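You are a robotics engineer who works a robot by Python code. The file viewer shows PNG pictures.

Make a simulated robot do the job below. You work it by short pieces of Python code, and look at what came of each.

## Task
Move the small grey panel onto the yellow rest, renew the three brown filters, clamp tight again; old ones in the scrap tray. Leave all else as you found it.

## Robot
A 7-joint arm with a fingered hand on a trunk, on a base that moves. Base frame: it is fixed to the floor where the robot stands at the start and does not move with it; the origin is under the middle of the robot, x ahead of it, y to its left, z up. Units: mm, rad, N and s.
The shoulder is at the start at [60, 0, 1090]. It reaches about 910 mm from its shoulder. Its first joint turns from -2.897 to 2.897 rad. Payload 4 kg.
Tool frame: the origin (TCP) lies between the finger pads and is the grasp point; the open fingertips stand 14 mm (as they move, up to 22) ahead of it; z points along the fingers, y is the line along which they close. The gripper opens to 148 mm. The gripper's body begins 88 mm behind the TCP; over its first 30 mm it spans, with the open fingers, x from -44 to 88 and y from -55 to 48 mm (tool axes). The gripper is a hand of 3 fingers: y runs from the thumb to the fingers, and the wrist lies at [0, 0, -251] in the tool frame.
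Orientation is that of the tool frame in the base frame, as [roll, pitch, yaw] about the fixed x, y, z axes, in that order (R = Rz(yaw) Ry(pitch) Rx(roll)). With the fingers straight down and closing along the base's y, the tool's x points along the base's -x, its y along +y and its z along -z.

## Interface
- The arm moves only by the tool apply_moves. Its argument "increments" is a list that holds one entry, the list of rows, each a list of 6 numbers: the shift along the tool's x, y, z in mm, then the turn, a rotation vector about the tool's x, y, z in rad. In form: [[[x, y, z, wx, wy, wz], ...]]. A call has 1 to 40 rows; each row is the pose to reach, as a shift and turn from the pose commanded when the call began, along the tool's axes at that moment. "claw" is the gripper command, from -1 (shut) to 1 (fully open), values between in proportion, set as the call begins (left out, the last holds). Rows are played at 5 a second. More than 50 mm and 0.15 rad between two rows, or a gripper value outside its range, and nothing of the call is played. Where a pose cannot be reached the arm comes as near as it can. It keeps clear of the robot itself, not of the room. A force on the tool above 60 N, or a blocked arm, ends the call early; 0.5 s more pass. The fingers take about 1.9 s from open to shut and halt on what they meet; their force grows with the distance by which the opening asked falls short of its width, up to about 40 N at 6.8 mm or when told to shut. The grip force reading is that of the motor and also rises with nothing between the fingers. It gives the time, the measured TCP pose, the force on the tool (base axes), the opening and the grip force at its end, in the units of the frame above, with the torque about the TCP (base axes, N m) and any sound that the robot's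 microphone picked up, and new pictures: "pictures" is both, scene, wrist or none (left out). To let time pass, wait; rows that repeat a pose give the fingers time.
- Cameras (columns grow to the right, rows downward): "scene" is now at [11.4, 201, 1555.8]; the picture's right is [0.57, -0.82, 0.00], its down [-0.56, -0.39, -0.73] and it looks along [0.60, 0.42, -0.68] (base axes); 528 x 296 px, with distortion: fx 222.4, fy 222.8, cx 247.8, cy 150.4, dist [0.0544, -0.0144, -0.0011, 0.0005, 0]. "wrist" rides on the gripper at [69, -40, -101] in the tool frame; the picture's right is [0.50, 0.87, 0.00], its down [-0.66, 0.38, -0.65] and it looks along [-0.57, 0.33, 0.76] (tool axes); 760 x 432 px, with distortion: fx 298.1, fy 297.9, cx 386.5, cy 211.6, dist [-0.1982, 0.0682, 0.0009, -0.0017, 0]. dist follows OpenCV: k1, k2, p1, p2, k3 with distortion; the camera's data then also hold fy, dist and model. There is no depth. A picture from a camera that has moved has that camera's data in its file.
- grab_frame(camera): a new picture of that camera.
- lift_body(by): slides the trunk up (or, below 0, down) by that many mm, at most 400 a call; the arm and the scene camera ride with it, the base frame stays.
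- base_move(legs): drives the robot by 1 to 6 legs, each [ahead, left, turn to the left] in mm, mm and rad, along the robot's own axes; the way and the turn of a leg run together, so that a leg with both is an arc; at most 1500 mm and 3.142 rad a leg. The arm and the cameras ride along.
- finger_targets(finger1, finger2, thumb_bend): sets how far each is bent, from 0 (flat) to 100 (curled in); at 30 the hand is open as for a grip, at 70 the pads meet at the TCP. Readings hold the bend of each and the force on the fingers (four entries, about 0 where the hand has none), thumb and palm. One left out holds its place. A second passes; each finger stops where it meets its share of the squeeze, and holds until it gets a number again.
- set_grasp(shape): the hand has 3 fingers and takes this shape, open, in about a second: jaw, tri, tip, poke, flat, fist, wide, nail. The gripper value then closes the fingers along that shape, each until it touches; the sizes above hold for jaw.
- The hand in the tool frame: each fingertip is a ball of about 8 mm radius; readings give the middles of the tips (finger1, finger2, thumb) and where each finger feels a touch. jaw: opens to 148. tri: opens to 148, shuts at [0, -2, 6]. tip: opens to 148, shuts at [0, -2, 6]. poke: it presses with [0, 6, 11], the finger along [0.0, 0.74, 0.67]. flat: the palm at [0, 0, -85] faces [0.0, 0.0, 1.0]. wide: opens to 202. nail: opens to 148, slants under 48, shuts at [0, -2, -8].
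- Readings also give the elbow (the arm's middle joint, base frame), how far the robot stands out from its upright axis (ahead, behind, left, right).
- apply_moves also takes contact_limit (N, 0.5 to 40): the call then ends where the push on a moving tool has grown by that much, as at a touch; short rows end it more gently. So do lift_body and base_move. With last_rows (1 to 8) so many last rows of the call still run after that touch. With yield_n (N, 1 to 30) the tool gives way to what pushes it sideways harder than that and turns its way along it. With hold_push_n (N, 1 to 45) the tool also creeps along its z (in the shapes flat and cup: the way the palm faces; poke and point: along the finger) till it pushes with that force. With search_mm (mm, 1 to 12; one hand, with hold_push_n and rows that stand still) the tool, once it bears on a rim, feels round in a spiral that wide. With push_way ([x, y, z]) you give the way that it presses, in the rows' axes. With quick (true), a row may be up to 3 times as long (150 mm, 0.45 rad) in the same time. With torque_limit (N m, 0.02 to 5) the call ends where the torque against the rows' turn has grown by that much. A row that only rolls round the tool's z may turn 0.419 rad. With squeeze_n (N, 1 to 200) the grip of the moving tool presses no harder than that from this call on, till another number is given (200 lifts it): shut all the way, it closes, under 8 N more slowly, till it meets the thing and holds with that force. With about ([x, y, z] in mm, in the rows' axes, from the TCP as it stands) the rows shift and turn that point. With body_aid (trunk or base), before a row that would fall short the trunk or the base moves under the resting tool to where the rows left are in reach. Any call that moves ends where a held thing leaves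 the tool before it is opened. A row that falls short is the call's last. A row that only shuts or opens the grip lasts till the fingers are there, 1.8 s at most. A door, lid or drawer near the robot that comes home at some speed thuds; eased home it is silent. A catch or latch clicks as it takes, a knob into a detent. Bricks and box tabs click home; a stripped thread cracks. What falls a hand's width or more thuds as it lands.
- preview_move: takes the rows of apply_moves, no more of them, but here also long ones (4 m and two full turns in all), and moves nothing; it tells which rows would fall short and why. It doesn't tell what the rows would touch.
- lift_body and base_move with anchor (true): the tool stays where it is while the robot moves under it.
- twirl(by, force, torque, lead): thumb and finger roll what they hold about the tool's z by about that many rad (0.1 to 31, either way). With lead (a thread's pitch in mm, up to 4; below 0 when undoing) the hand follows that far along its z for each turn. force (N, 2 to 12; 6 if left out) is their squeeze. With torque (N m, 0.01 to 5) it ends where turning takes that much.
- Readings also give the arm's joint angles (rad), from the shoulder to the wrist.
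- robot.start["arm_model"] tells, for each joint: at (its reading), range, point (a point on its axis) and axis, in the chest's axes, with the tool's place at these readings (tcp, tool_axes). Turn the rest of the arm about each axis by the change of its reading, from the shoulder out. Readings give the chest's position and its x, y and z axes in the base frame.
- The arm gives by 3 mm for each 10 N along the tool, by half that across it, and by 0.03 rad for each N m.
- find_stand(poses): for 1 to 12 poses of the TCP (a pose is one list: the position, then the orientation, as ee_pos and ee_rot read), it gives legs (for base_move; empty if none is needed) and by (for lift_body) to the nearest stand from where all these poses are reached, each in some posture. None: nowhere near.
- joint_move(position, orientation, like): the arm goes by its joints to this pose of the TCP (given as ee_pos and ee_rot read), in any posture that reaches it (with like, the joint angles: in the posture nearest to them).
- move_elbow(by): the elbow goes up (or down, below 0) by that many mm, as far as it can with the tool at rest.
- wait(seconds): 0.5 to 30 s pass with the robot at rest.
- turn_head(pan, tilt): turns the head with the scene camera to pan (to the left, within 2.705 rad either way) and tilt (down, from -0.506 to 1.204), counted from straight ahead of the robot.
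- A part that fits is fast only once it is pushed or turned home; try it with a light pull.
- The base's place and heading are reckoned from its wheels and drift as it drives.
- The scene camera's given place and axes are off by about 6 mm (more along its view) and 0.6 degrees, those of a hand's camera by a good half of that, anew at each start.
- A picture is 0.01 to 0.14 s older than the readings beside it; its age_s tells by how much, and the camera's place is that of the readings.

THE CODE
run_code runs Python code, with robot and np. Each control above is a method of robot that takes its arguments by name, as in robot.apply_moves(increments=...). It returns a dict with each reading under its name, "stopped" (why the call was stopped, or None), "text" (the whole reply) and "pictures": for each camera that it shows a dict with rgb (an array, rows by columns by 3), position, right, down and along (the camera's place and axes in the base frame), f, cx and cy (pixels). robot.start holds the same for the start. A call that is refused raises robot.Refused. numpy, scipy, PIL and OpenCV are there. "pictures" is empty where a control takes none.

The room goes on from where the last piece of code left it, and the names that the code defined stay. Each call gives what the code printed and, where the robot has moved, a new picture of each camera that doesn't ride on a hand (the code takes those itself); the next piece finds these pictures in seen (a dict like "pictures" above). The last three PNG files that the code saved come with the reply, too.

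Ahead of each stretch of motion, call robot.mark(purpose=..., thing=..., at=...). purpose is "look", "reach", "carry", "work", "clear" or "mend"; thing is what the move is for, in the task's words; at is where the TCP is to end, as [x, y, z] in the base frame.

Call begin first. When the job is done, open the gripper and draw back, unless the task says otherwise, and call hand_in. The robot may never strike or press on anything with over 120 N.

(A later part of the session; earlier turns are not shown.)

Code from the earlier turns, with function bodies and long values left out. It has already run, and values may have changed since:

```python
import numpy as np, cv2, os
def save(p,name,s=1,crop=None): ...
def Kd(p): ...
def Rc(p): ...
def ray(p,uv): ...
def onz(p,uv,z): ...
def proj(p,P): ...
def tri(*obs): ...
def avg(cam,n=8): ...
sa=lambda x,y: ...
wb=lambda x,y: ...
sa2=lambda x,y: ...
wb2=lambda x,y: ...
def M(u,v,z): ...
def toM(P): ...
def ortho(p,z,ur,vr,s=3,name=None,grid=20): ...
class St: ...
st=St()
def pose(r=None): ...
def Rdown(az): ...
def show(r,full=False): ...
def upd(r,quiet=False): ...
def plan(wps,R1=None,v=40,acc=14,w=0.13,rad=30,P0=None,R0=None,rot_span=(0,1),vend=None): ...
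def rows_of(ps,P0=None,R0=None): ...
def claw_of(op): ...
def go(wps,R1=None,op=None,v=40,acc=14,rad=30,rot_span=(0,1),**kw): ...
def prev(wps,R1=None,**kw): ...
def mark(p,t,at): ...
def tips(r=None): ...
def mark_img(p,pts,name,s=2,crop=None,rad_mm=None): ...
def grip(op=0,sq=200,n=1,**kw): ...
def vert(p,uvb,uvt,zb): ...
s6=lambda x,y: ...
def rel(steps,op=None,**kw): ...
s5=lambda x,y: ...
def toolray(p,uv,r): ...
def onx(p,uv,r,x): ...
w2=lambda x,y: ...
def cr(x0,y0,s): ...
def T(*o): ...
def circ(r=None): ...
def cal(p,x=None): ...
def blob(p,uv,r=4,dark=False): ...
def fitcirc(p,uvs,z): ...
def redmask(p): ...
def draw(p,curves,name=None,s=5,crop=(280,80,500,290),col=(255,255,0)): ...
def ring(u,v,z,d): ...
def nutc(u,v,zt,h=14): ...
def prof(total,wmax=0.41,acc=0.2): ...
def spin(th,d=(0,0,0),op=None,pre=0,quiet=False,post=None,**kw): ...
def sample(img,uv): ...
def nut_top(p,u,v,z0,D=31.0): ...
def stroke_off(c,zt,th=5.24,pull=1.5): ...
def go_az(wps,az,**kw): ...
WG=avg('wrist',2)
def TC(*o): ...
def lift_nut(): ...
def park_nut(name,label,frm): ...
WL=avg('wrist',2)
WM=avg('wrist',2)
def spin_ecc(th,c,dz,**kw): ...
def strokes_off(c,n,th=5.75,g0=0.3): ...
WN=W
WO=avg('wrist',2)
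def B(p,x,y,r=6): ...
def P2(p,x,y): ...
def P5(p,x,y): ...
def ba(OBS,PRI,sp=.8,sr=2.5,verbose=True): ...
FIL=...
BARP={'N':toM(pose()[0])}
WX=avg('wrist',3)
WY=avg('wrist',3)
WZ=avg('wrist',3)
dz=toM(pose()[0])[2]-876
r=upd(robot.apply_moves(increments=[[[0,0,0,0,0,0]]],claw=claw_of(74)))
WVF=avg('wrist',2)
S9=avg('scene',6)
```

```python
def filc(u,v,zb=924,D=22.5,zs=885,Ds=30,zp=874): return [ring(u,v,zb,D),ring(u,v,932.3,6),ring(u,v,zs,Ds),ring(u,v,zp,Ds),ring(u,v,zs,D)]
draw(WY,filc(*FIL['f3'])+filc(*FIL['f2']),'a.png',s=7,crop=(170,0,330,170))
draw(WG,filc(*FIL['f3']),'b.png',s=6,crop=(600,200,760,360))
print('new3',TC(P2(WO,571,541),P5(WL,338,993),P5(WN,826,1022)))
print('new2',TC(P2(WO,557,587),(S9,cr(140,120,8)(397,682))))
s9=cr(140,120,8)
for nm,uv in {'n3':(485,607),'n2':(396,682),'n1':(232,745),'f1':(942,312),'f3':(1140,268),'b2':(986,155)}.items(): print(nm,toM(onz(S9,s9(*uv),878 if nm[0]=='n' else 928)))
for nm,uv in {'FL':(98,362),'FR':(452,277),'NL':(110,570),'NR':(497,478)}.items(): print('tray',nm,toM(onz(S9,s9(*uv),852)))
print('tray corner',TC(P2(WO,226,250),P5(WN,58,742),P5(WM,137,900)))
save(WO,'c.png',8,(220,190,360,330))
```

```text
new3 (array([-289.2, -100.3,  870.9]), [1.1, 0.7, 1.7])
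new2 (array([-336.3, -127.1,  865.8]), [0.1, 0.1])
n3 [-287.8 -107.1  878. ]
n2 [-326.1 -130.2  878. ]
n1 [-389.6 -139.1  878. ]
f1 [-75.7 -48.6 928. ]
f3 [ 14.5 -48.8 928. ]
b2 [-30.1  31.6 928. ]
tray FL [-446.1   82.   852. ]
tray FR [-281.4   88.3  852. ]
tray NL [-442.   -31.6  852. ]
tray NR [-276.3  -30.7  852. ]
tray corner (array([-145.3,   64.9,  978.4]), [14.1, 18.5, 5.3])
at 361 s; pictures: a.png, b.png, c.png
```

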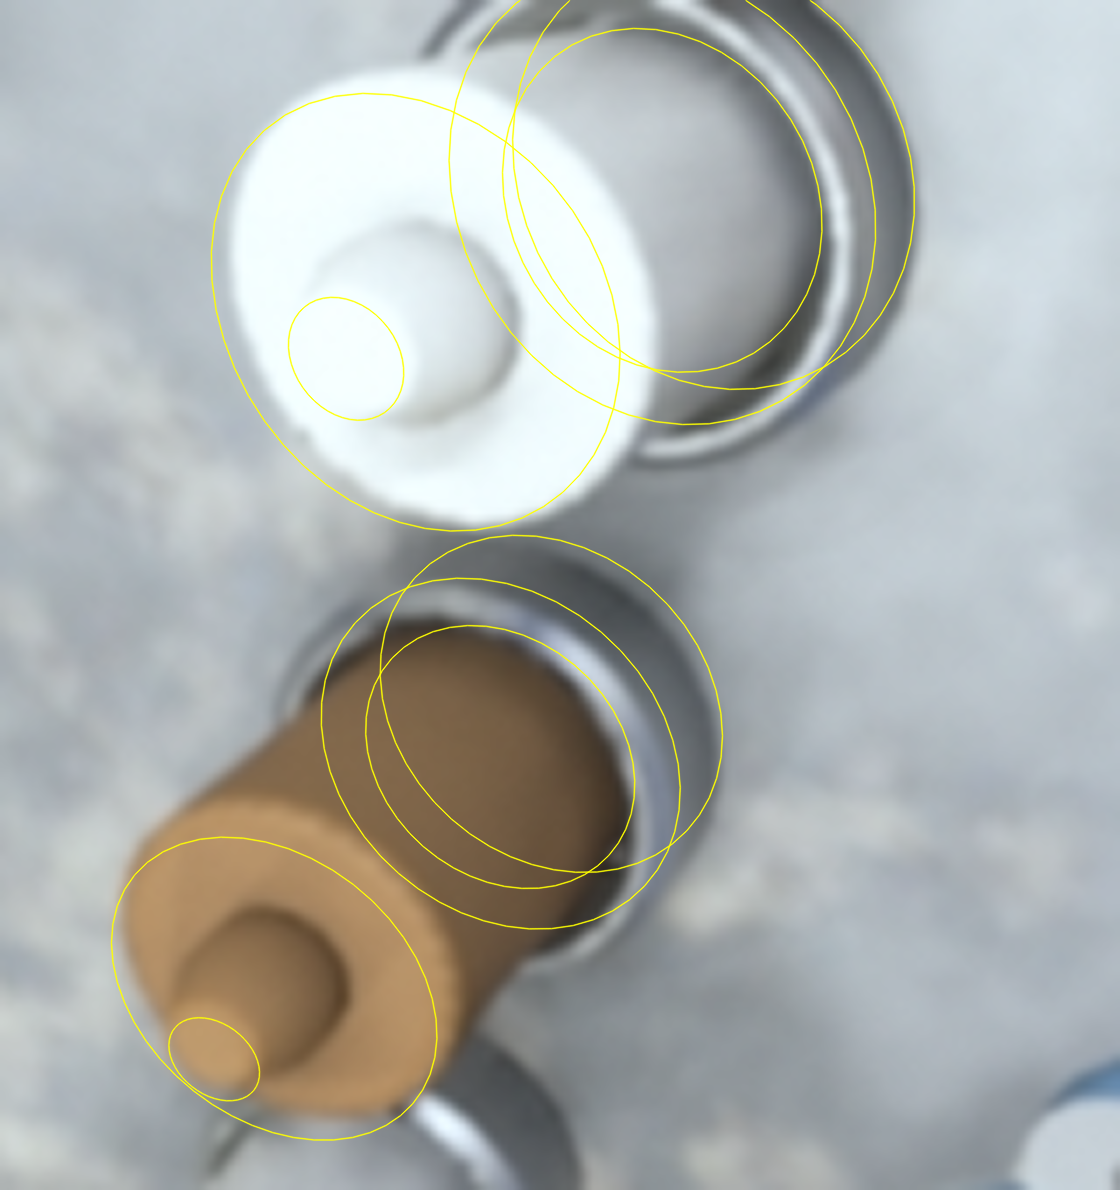

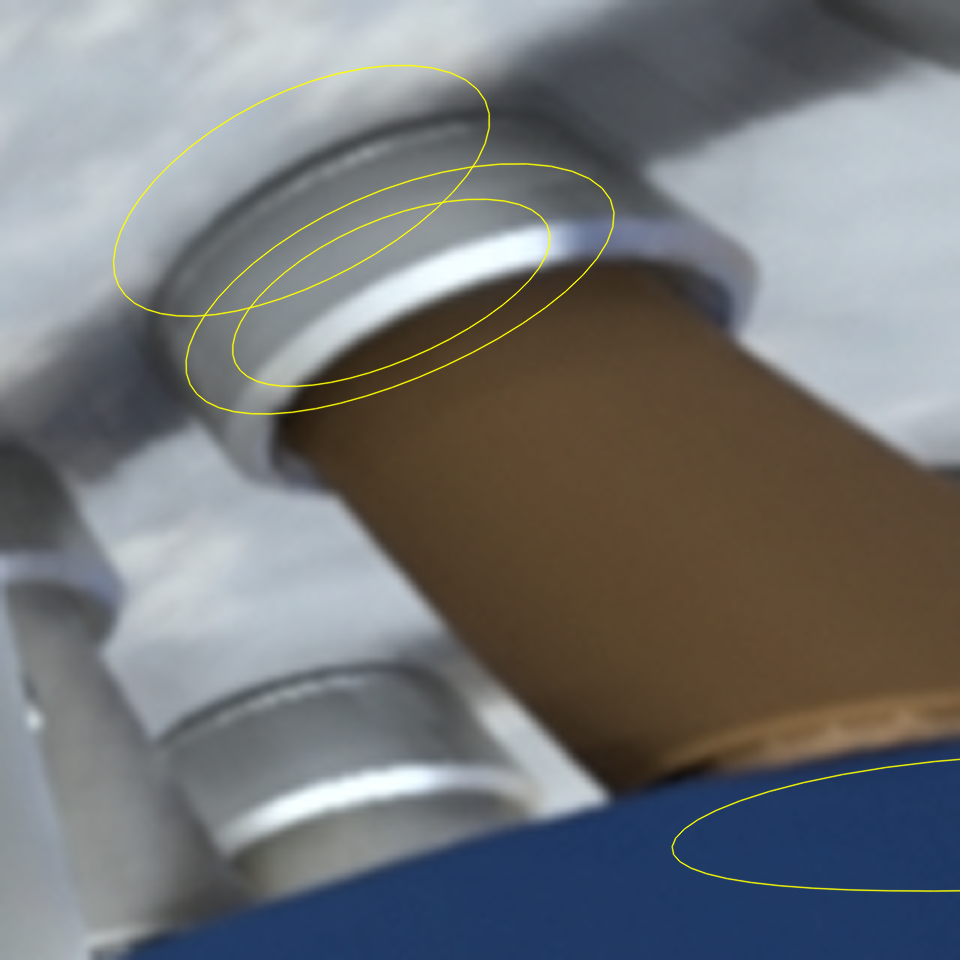

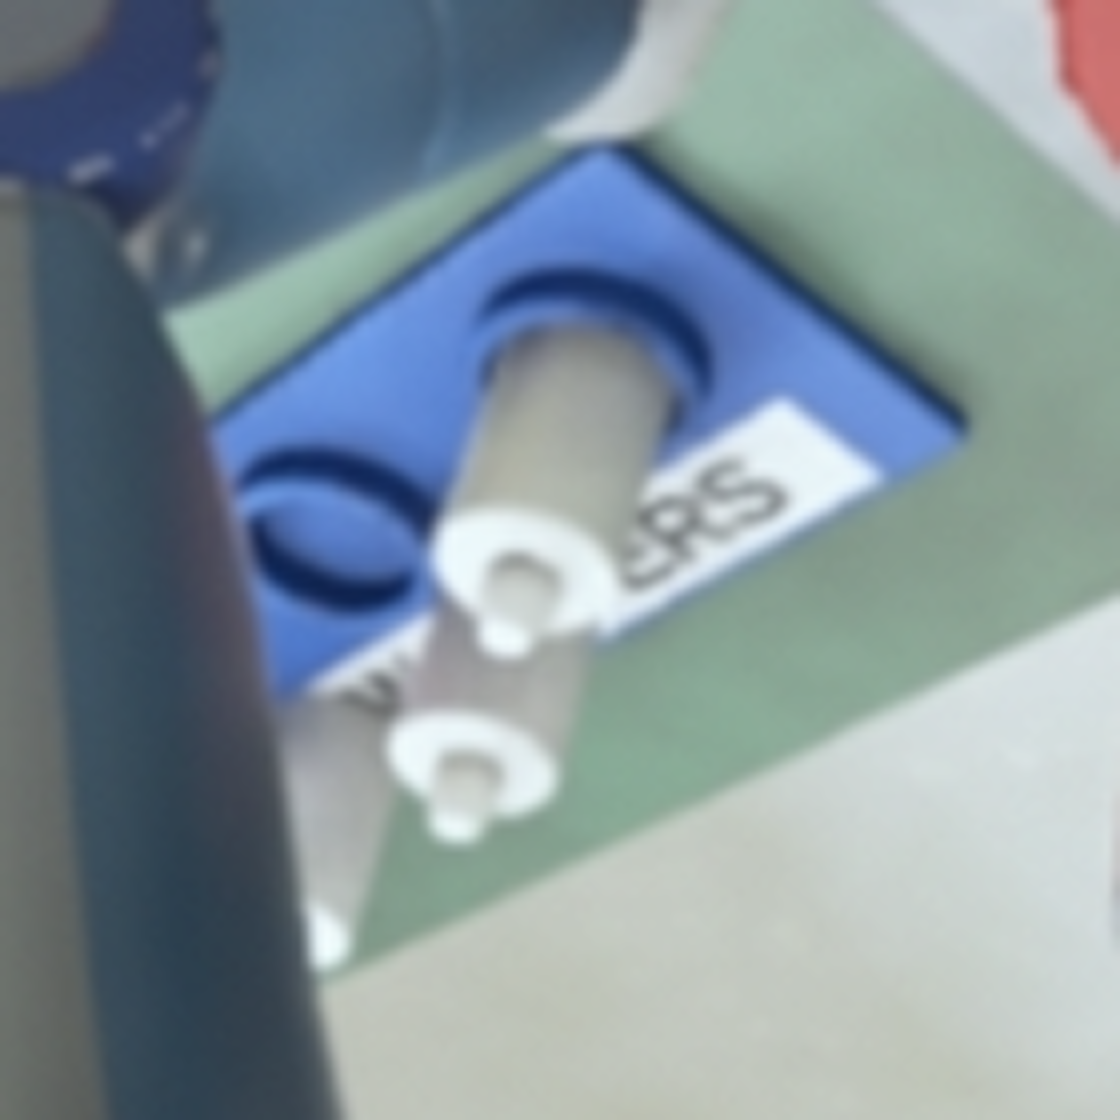

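```python
def filc(u,v,zb=921,D=24,zs=890,Ds=31,zp=878,Di=26): return [ring(u,v,zb,D),ring(u,v,932.3,6),ring(u,v,zs,Ds),ring(u,v,zp,Ds),ring(u,v,zs,Di)]
draw(WY,filc(*FIL['f3'])+filc(*FIL['f2']),'a.png',s=7,crop=(170,0,330,170))
draw(WG,filc(*FIL['f3']),'b.png',s=6,crop=(600,200,760,360))
draw(WZ,filc(*FIL['f3'])+filc(*FIL['f2'])+filc(*FIL['f4']),'c.png',s=6,crop=(190,0,330,190));
```

```text
at 361 s; pictures: a.png, b.png, c.png
```

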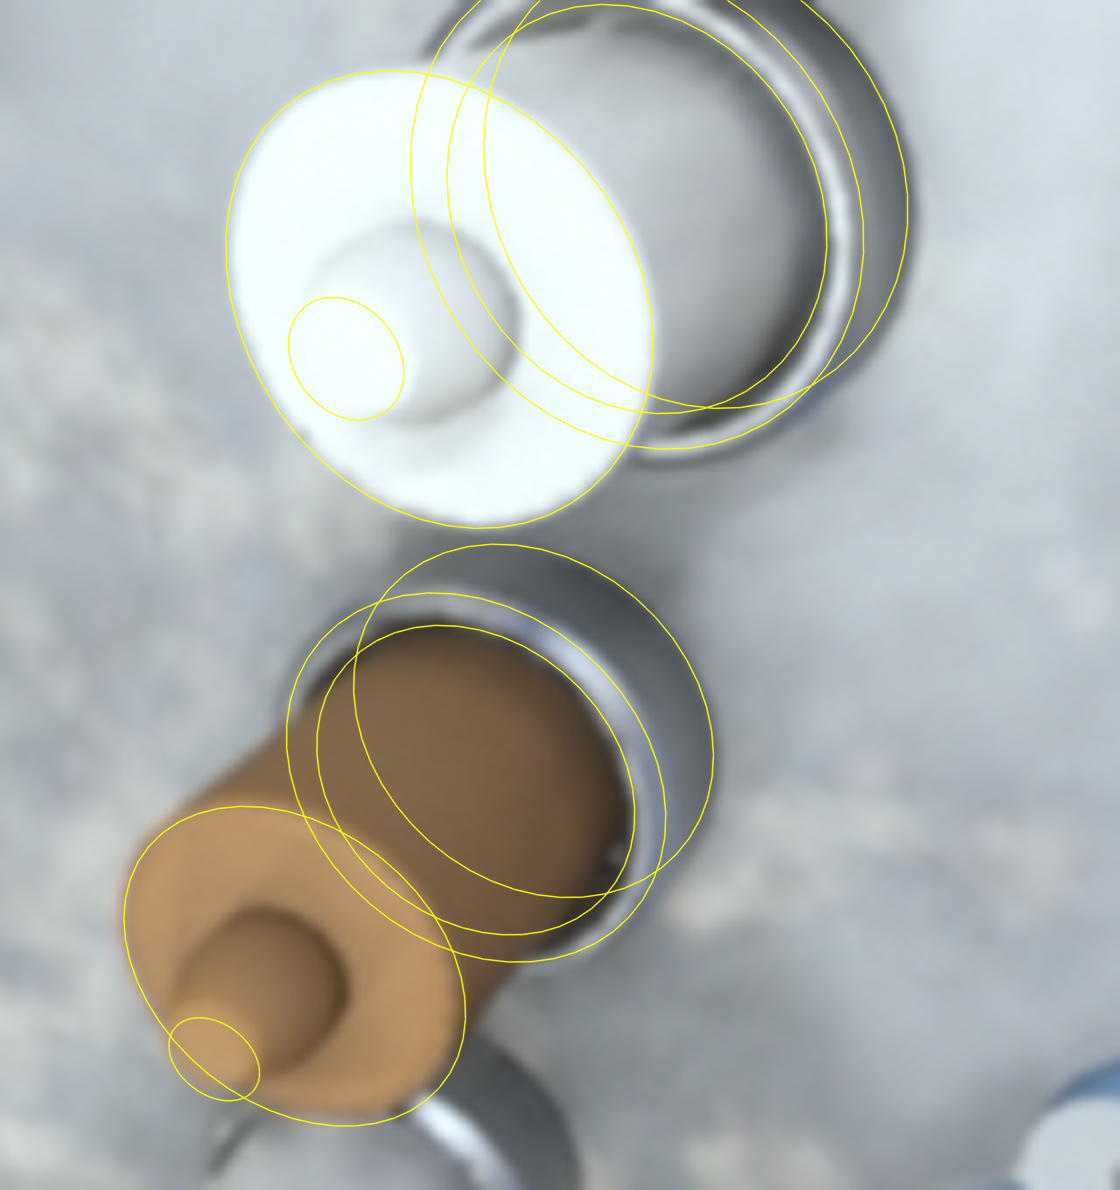

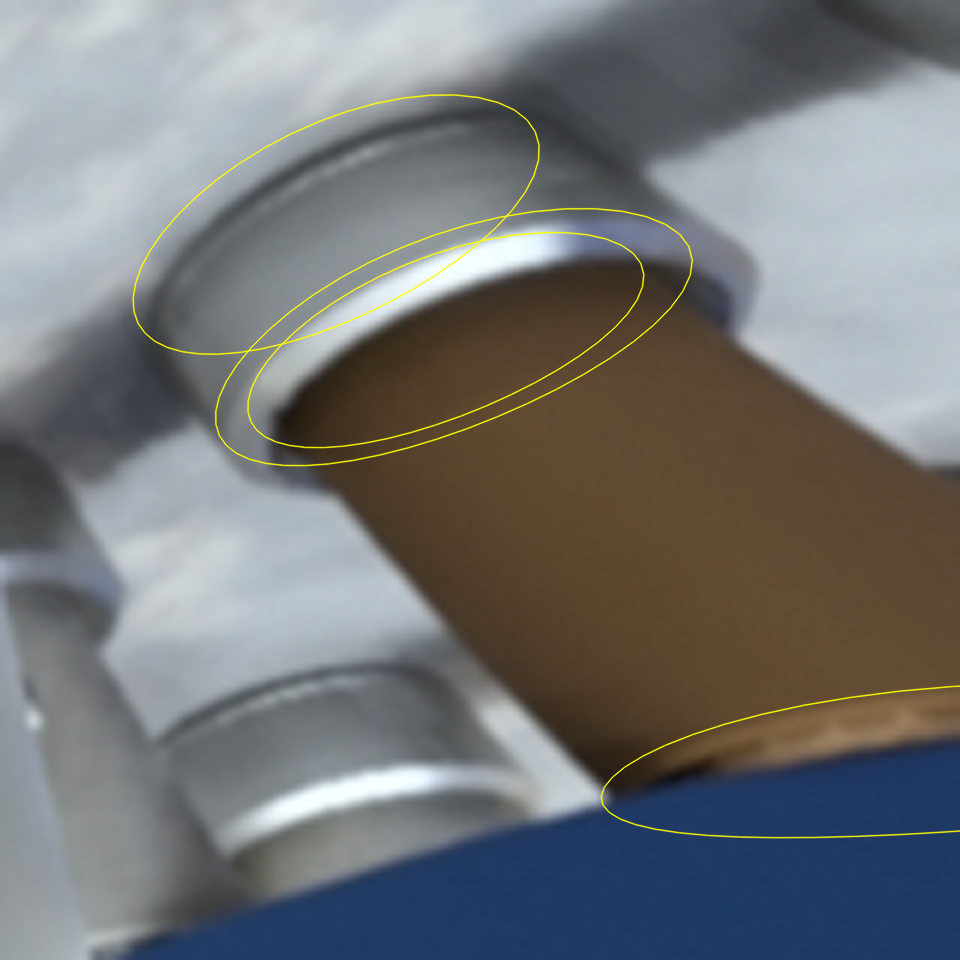

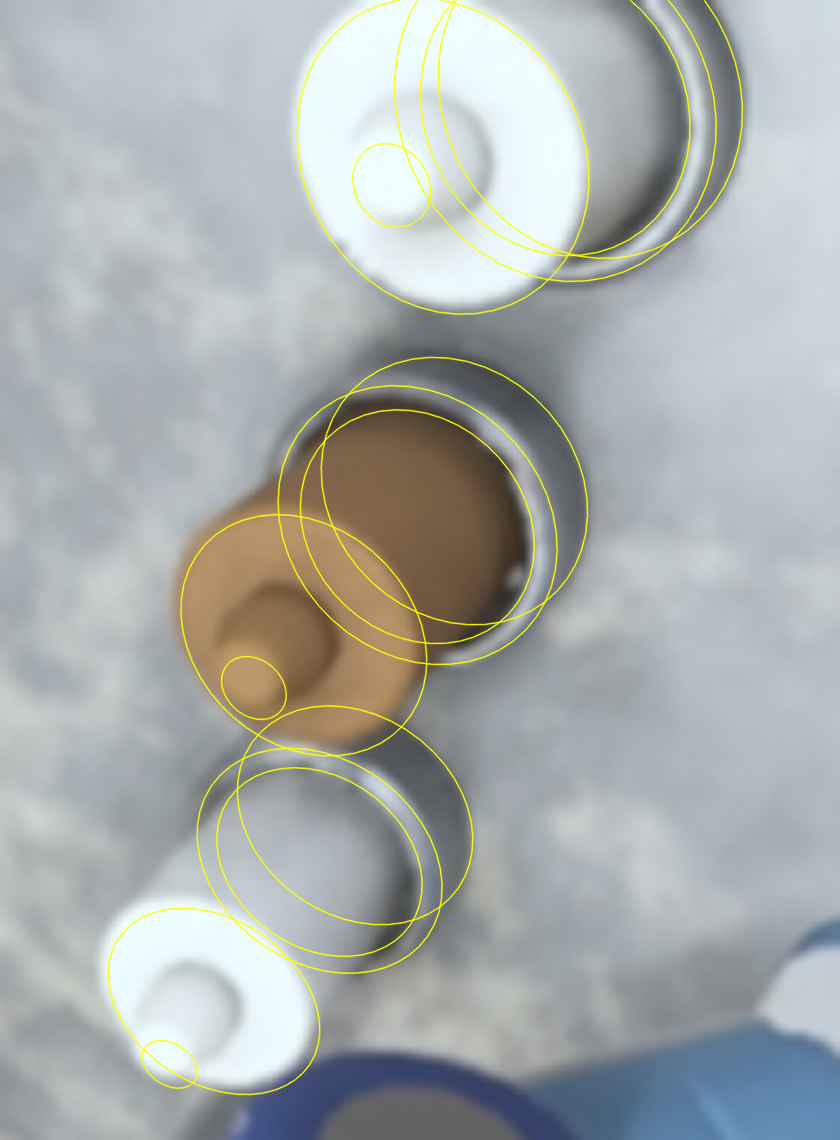

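```python
def filc(u,v,zb=921,D=24,zs=891,Ds=33,zp=879,Di=28): return [ring(u,v,zb,D),ring(u,v,zb+11.3,6),ring(u,v,zs,Ds),ring(u,v,zs,Di)]
mark('clear','blue clamp bar, far',M(378,-81,920))
mark('reach','brown filter, front third',M(*FIL['f3'],920))
r=go_az([M(378,-81,915)],-0.006,quiet=True) if False else None
r=go_az([M(378,-81,1008),M(*FIL['f3'],1008),M(*FIL['f3'],952)],-0.006,rad=45)
W=avg('wrist',3); WAA=W; draw(W,filc(*FIL['f3'])+filc(*FIL['f2'])+filc(*FIL['f4']),'a.png',s=5,crop=(280,40,520,280))
print(st.r['joint angles'])
```

```text
t 364.4 stopped None | pos [519.3, 273.3, 950.0] M [ 28.2 -38.2 950. ] az-AZ -0.006 tilt [-0.002  0.004] | F [0.3, 0.3, 0.0] T [0.0, -0.04, -0.01] | open 74.7 grip 0.0 ff [0.0, 0.1, 0.0, 0.0, 0.0, 0.0]
    joints allow a turn about the tool's z of: [4.014, -3.665]
[0.6, 0.595, 0.853, 1.819, -0.532, 0.976, 0.215]
at 364 s; pictures: scene, a.png
```

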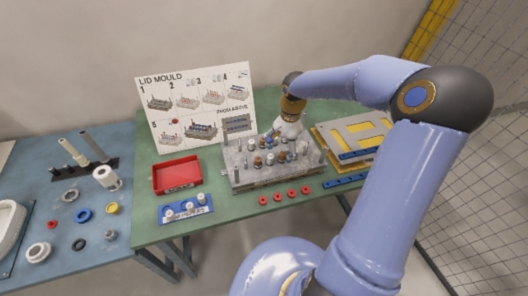

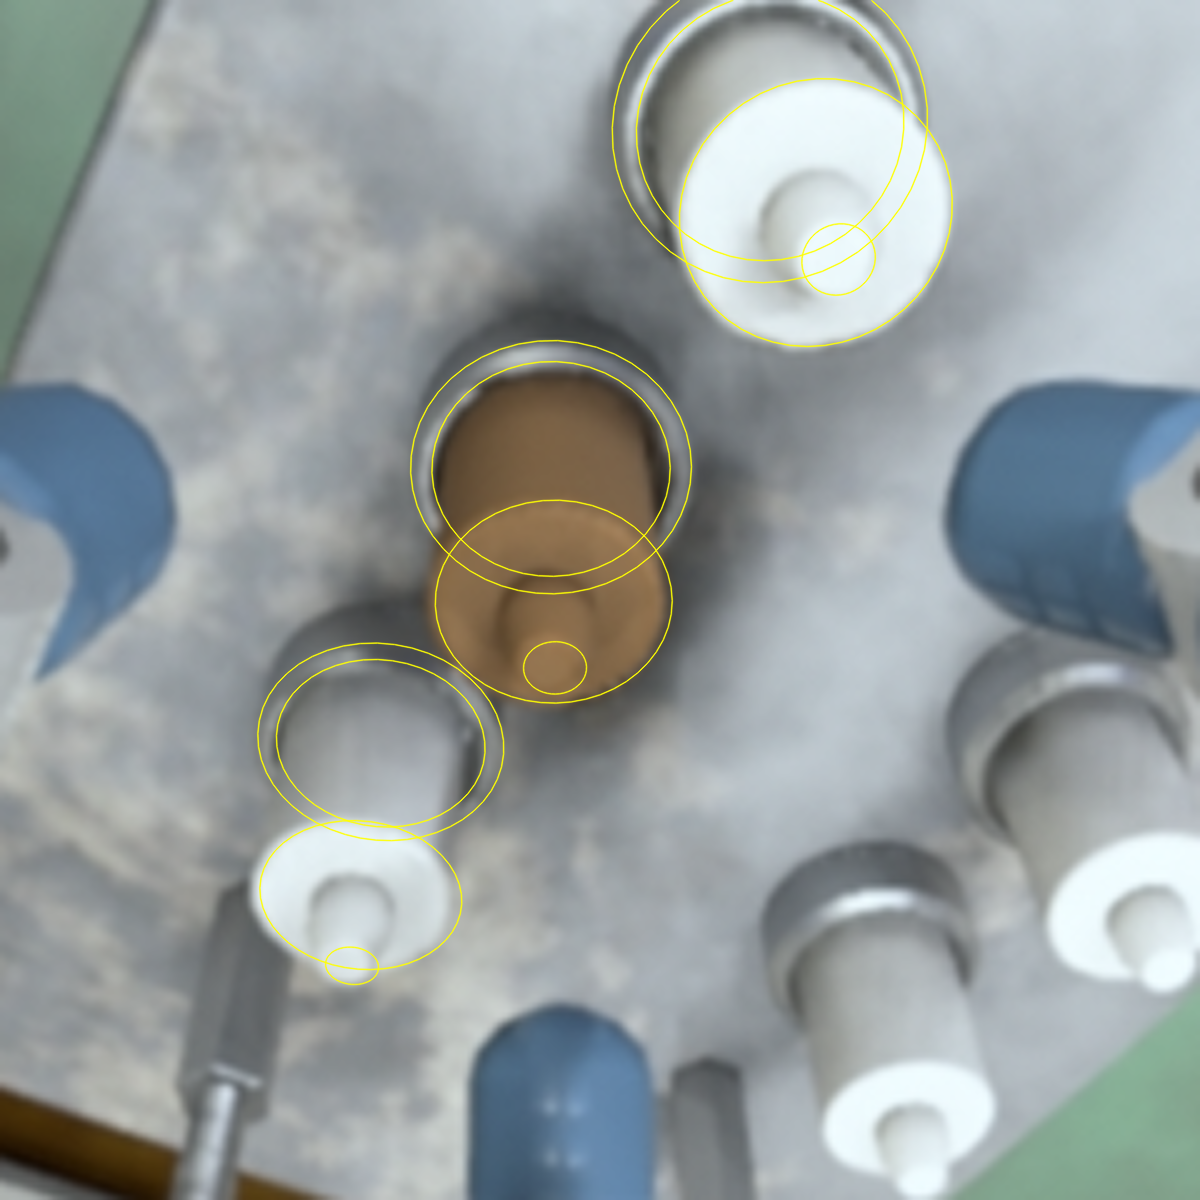

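```python
r=go_az([M(28.4,-38.4,920)],-0.006,op=36,contact_limit=5,squeeze_n=10)
WAB=avg('wrist',2)
assert not r['stopped']
r=grip(0,10); c=circ()
WAC=avg('wrist',2); RAC=st.r
draw(WAB,filc(*FIL['f3']),'a.png',s=5,crop=(280,60,520,280))
mark('carry','brown filter, front third',M(*FIL['f3'],945))
r=rel([(0,0,2),(0,0,6),(0,0,12),(0,0,19),(0,0,25)],contact_limit=10); circ()
WAD=avg('wrist',2); draw(WAD,filc(*FIL['f3'])[2:],'b.png',s=5,crop=(280,60,520,280));
```

```text
t 366.1 stopped None | pos [519.8, 272.4, 920.0] M [ 29.2 -37.9 920. ] az-AZ -0.006 tilt [-0.002  0.004] | F [0.7, 0.4, 0.2] T [-0.05, -0.02, -0.02] | open 36.3 grip 0.0 ff [0.0, 0.1, 0.0, 0.0, 0.1, 0.1]
    joints allow a turn about the tool's z of: [4.014, -3.665]
t 367.4 stopped None | pos [519.7, 272.4, 920.1] M [ 29.2 -38.  920.1] az-AZ -0.006 tilt [-0.002  0.004] | F [0.5, -0.3, 0.2] T [-0.02, 0.02, 0.01] | open 19.9 grip 9.8 ff [8.4, 8.2, 0.0, 0.0, 8.5, 0.0]
    mean force: [-0.05, 0.06, 0.18]
    touch: [[10.5, 6.1, 5.2], [-10.2, 5.7, 5.1], [1.7, -11.4, 6.3]]
    joints allow a turn about the tool's z of: [4.014, -3.665]
centre of tips: tool [0.7 1.5 5.8] radius 17.5 M [ 28.4 -36.5 914.3]
t 369.0 stopped None | pos [518.1, 272.2, 944.9] M [ 29.  -39.6 944.9] az-AZ -0.006 tilt [-0.001  0.002] | F [-0.4, 0.3, 0.5] T [0.0, 0.0, -0.01] | open 19.9 grip 9.8 ff [8.5, 8.4, 0.1, 0.0, 8.5, 0.0]
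    touch: [[11.0, 6.0, 5.1], [-9.9, 5.7, 4.5], [1.2, -11.4, 5.7]]
    joints allow a turn about the tool's z of: [4.014, -3.665]
centre of tips: tool [0.7 1.5 5.8] radius 17.5 M [ 28.2 -38.1 939.1]
at 369 s; pictures: scene, a.png, b.png
```

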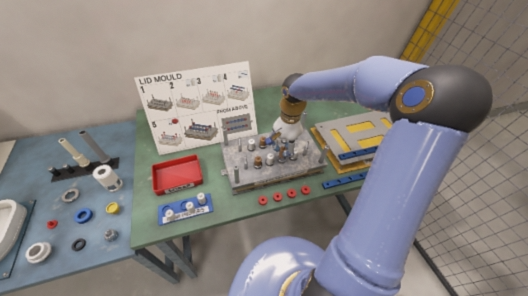

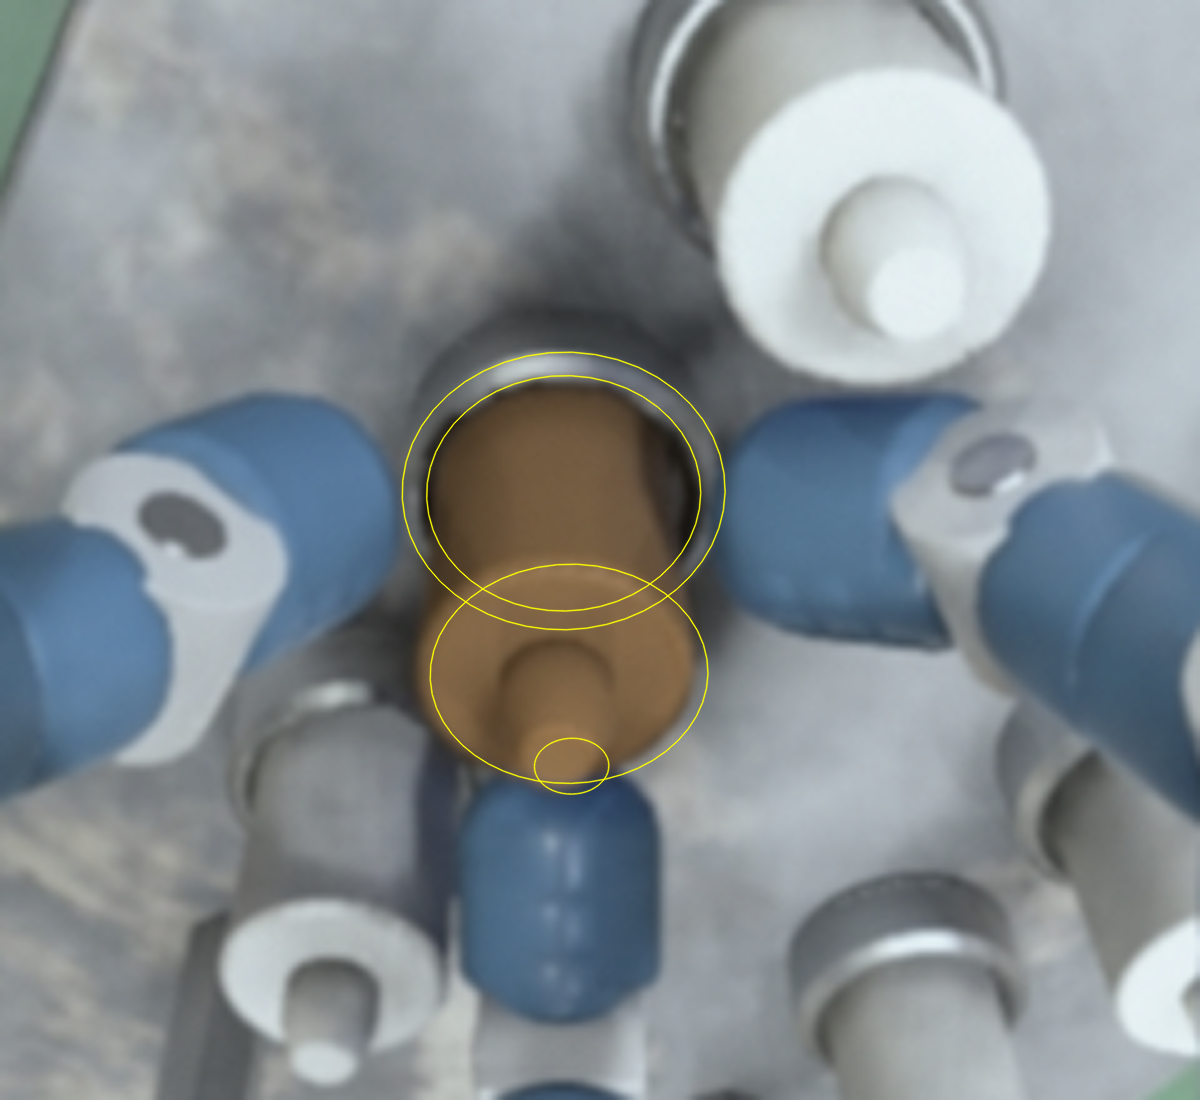

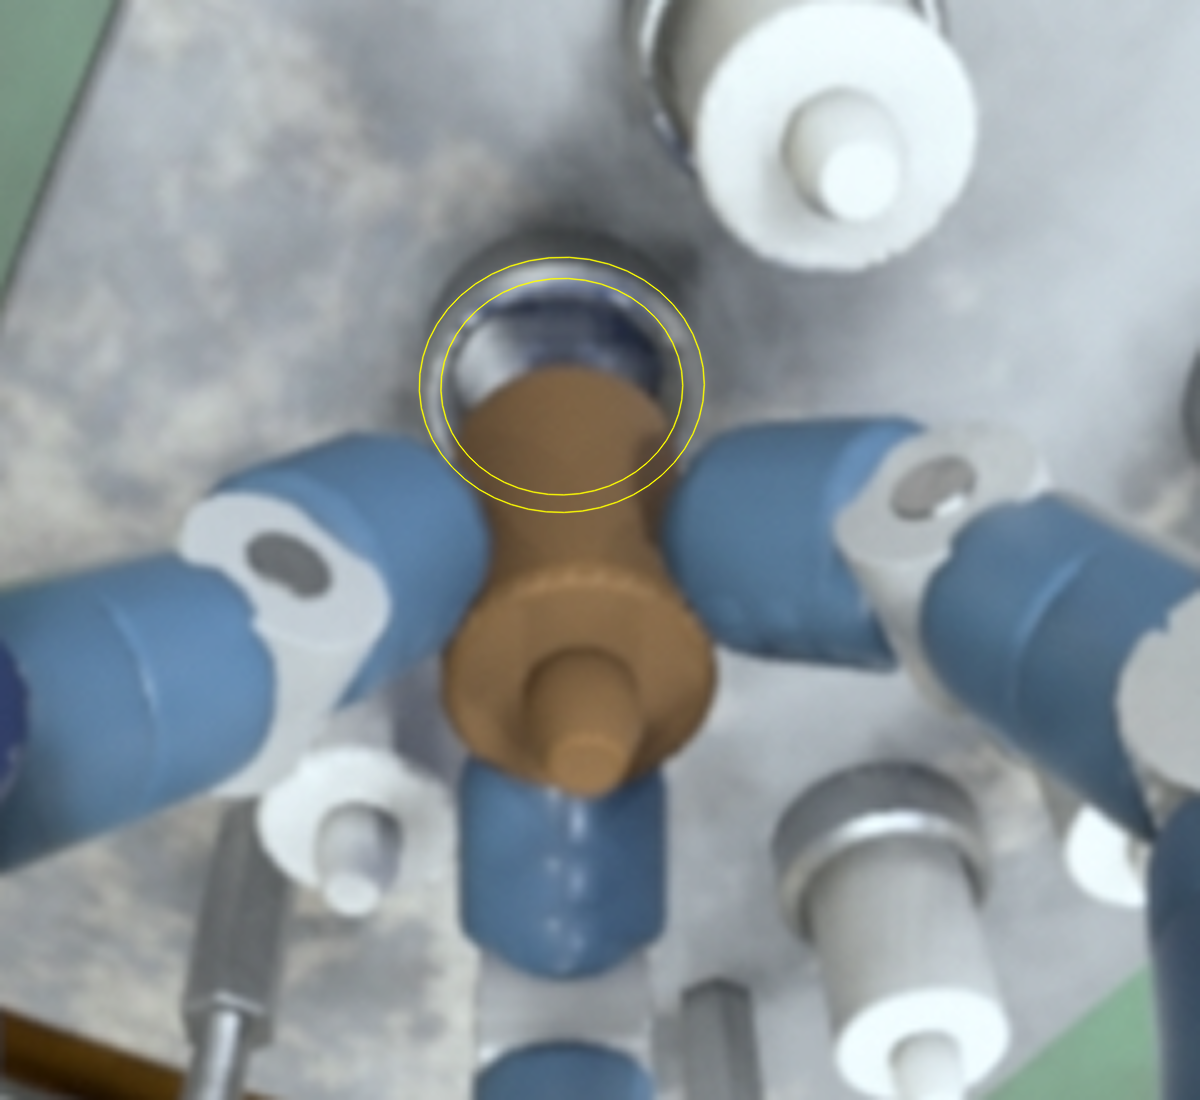

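```python
mark('carry','brown filter, front third',M(-390,42,866))
r=go_az([M(28.5,-38,1012),M(-150,5,1012),M(-390,42,1000),M(-390,42,910)],0,rad=45)
WAE=avg('wrist',2); save(WAE,'a.png',2); ortho(cal(WAE),852,(-480,-220),(-170,130),3.5,'b.png',grid=20); print(r['joint angles'],toM(r['elbow']))
```

```text
t 372.7 stopped None | pos [483.0, 698.6, 909.1] M [-390.9   42.4  909.1] az-AZ -0.001 tilt [ 0.004 -0.002] | F [0.2, -0.1, 0.3] T [-0.02, 0.02, 0.02] | open 19.8 grip 9.5 ff [9.1, 8.1, 0.1, 0.0, 9.1, 0.0]
    touch: [[12.2, 5.9, 4.4], [-9.0, 5.8, 5.0], [1.0, -10.8, 5.6]]
    joints allow a turn about the tool's z of: [2.618, -4.014]
[-0.492, 1.075, 0.75, 1.004, -0.682, 1.281, 0.867] [-163.2 -178.4 1227.8]
at 373 s; pictures: scene, a.png, b.png
```

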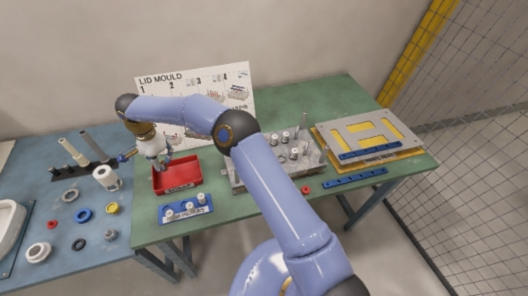

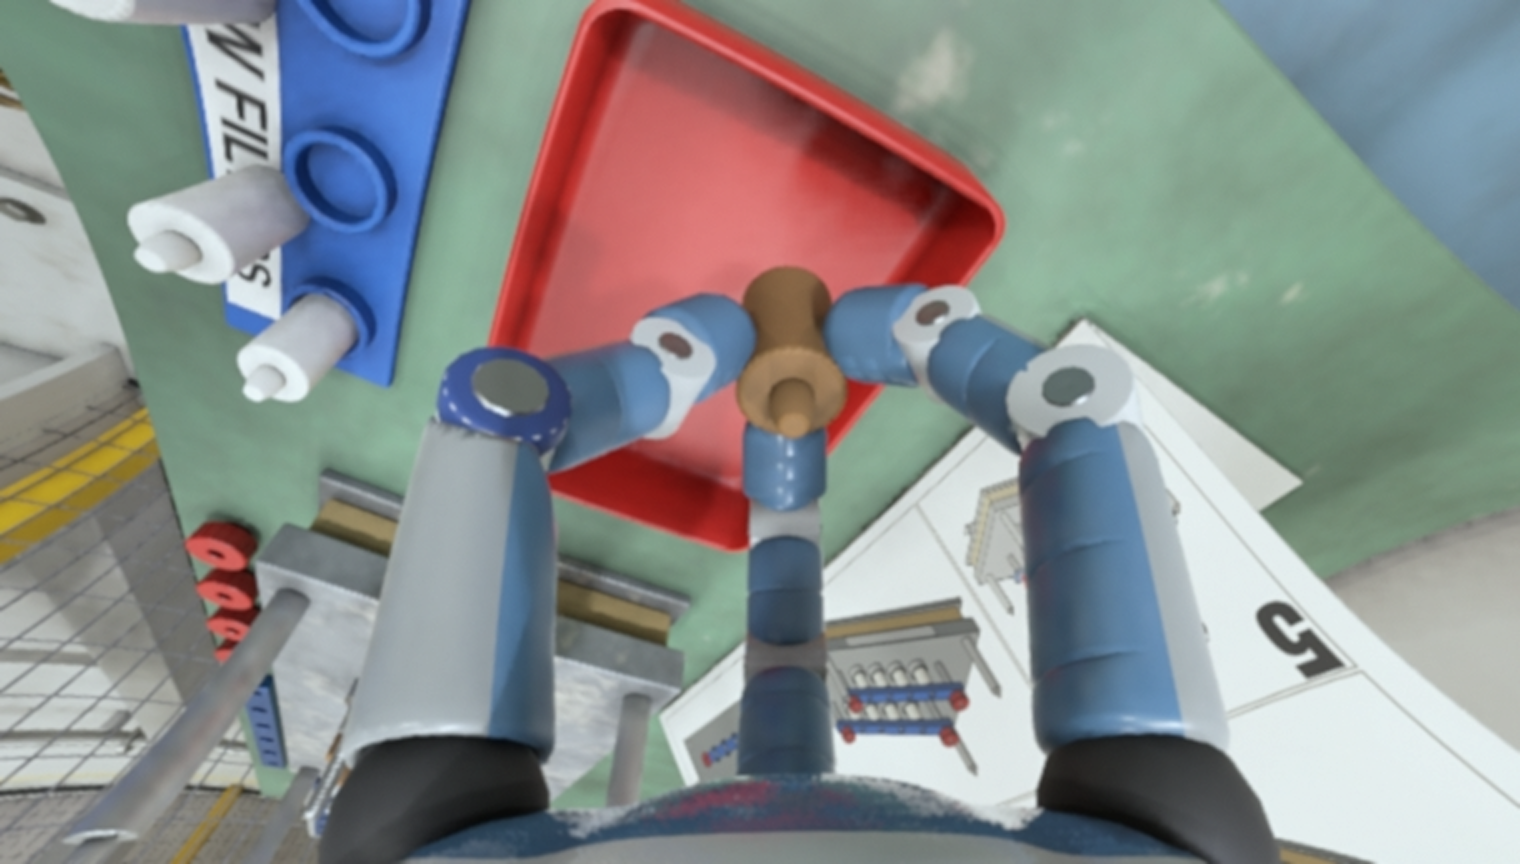

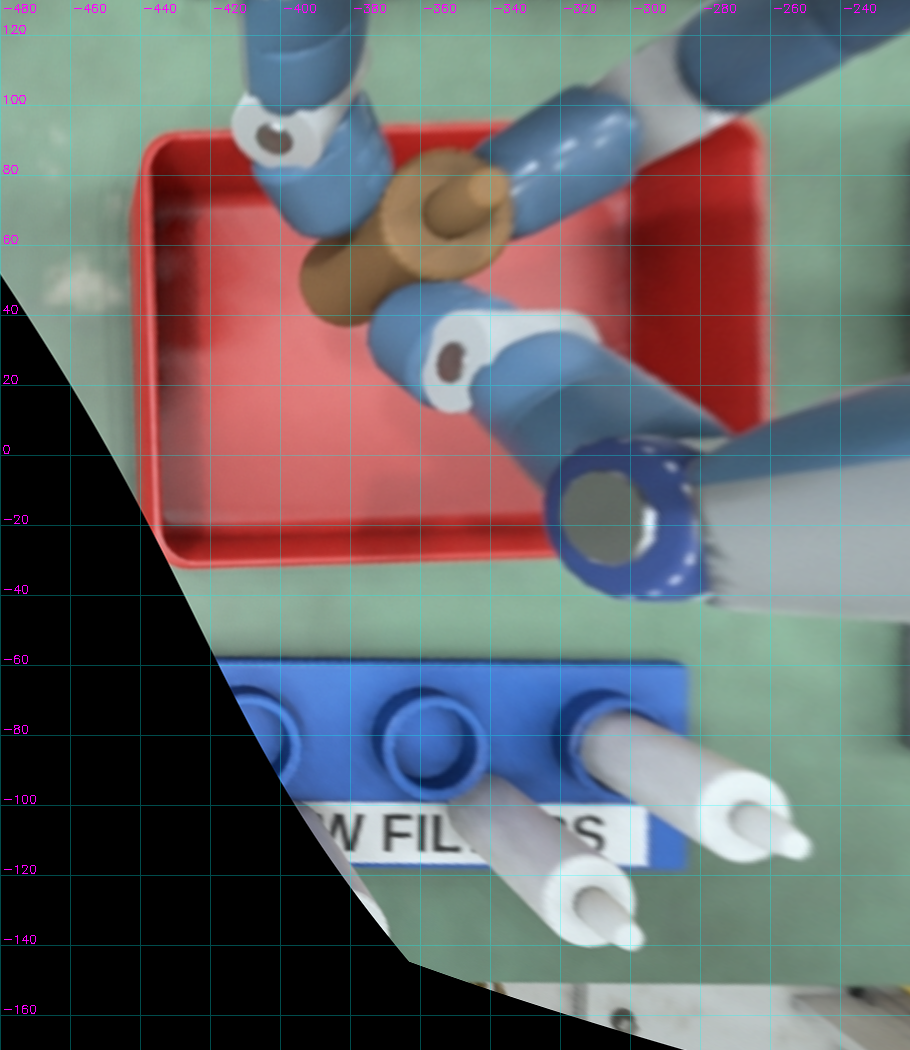

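```python
wo8=cr(220,190,8)
print('n3',TC((WO,wo8(505,638)),P5(WL,338,993),P5(WN,826,1022),P2(WAE,255,393)))
print('n2',TC((WO,wo8(456,826)),P2(WAE,150,259)))
def put_down(z0,lim=3,extra=6):
    dz=toM(pose()[0])[2]-z0
    xs=list(np.arange(9,dz-6,9))+[dz-4,dz-1.5]+list(np.arange(dz+.5,dz+extra+.1,2))
    return rel([(0,0,-x) for x in xs],contact_limit=lim)
r=put_down(866,extra=8); circ()
assert r['stopped']
mark('clear','brown filter, front third',pose()[0])
r=grip(40,10)
W=avg('wrist',2); save(W,'a.png',2)
```

```text
n3 (array([-283.5,  -94.9,  875.9]), [0.5, 0.6, 1.2, 1.0])
n2 (array([-323.8, -117.7,  874.9]), [0.2, 0.2])
t 376.3 stopped stopped in row 10: the force on the tool changed by as much as was asked; the commanded pose now lies on the row's line, as far along as the tool got | pos [484.4, 700.0, 862.3] M [-391.9   44.2  862.3] az-AZ -0.001 tilt [ 0.004 -0.002] | F [1.3, 0.0, 1.8] T [0.02, 0.02, -0.03] | open 19.9 grip 10.0 ff [9.5, 8.2, 0.0, 0.0, 9.3, 0.0]
    touch: [[12.4, 6.6, 5.0], [-10.2, 5.9, 5.1], [0.9, -11.3, 6.3]]
    joints allow a turn about the tool's z of: [2.618, -4.014]
    stopped in row 10: the force on the tool changed by as much as was asked; the commanded pose now lies on the row's line, as far along as the tool got
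centre of tips: tool [0.8 1.5 5.3] radius 17.5 M [-392.7   45.7  857. ]
t 377.5 stopped None | pos [484.4, 700.0, 861.8] M [-391.9   44.2  861.8] az-AZ -0.001 tilt [ 0.004 -0.002] | F [-0.7, 0.0, -0.2] T [0.01, -0.02, 0.0] | open 39.7 grip 0.0 ff [0.0, 0.0, 0.1, 0.1, 0.0, 0.0]
    mean force: [-0.06, 0.01, 0.75]
    joints allow a turn about the tool's z of: [2.618, -4.014]
at 378 s; pictures: scene, a.png
```

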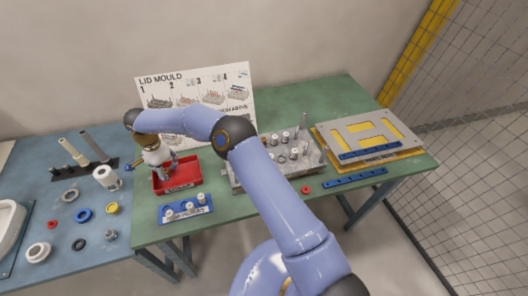

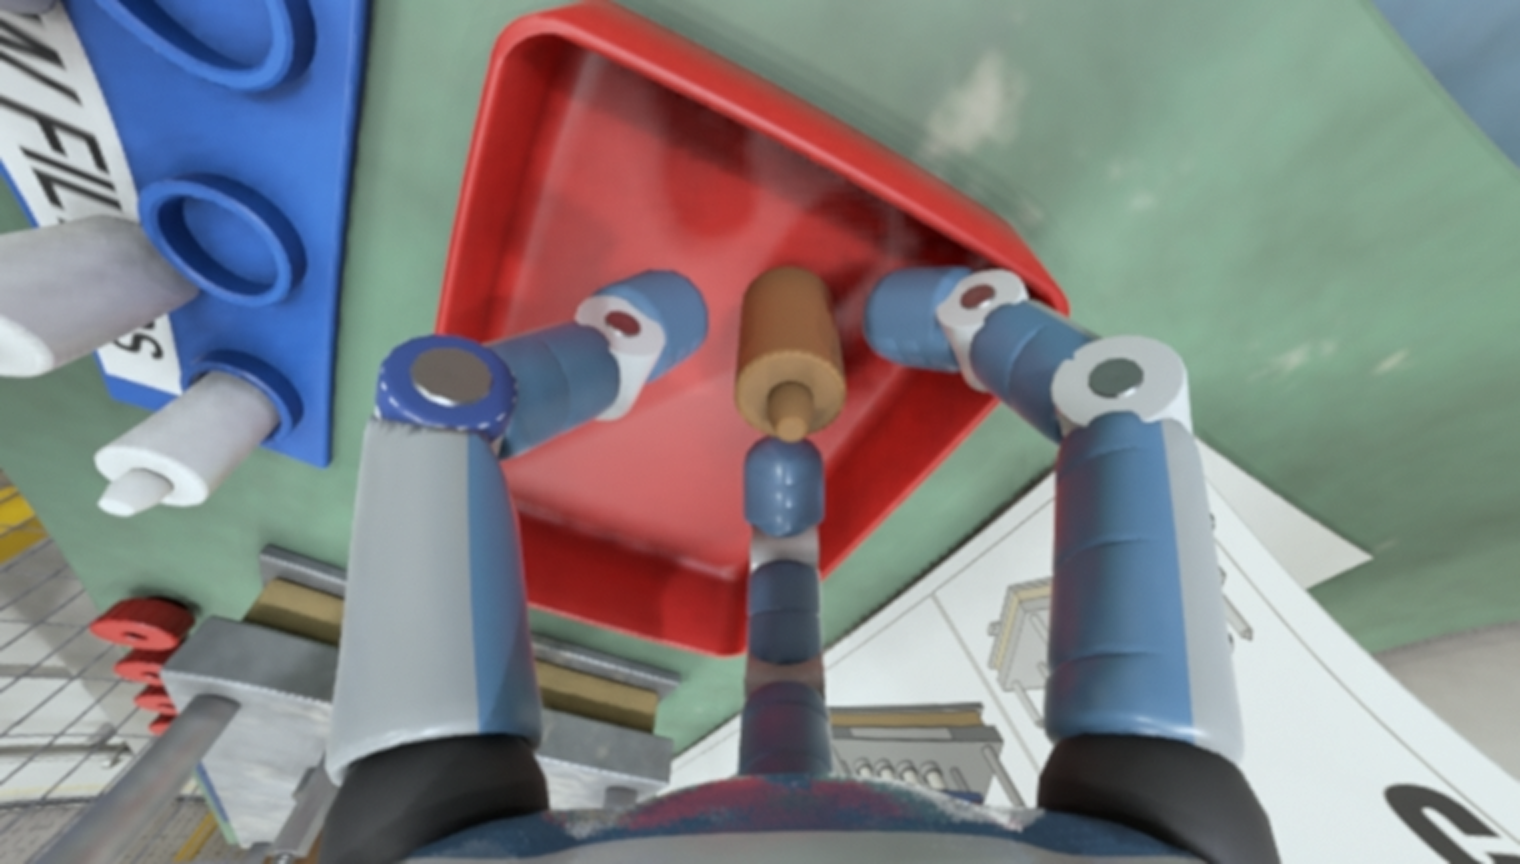

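```python
NEW={'n3':(-283.5,-95),'n2':(-324,-118)}
mark('reach','new filter',M(*NEW['n3'],863))
r=go_az([M(-392,44,925),M(*NEW['n3'],925),M(*NEW['n3'],896)],0,rad=28)
W=avg('wrist',3); WAF=W; draw(W,filc(*NEW['n3'],zb=864.2)[:2]+filc(*NEW['n2'],zb=864.2)[:2],'a.png',s=5,crop=(280,0,520,240)); save(W,'b.png',2)
```

```text
t 379.9 stopped None | pos [379.4, 555.4, 897.2] M [-281.3  -96.2  897.2] az-AZ -0.001 tilt [-0.001 -0.   ] | F [-0.2, -0.9, 0.7] T [0.04, -0.03, 0.03] | open 39.9 grip 0.0 ff [0.1, 0.0, 0.0, 0.0, 0.0, 0.0]
    joints allow a turn about the tool's z of: [3.316, -4.363]
at 380 s; pictures: scene, a.png, b.png
```

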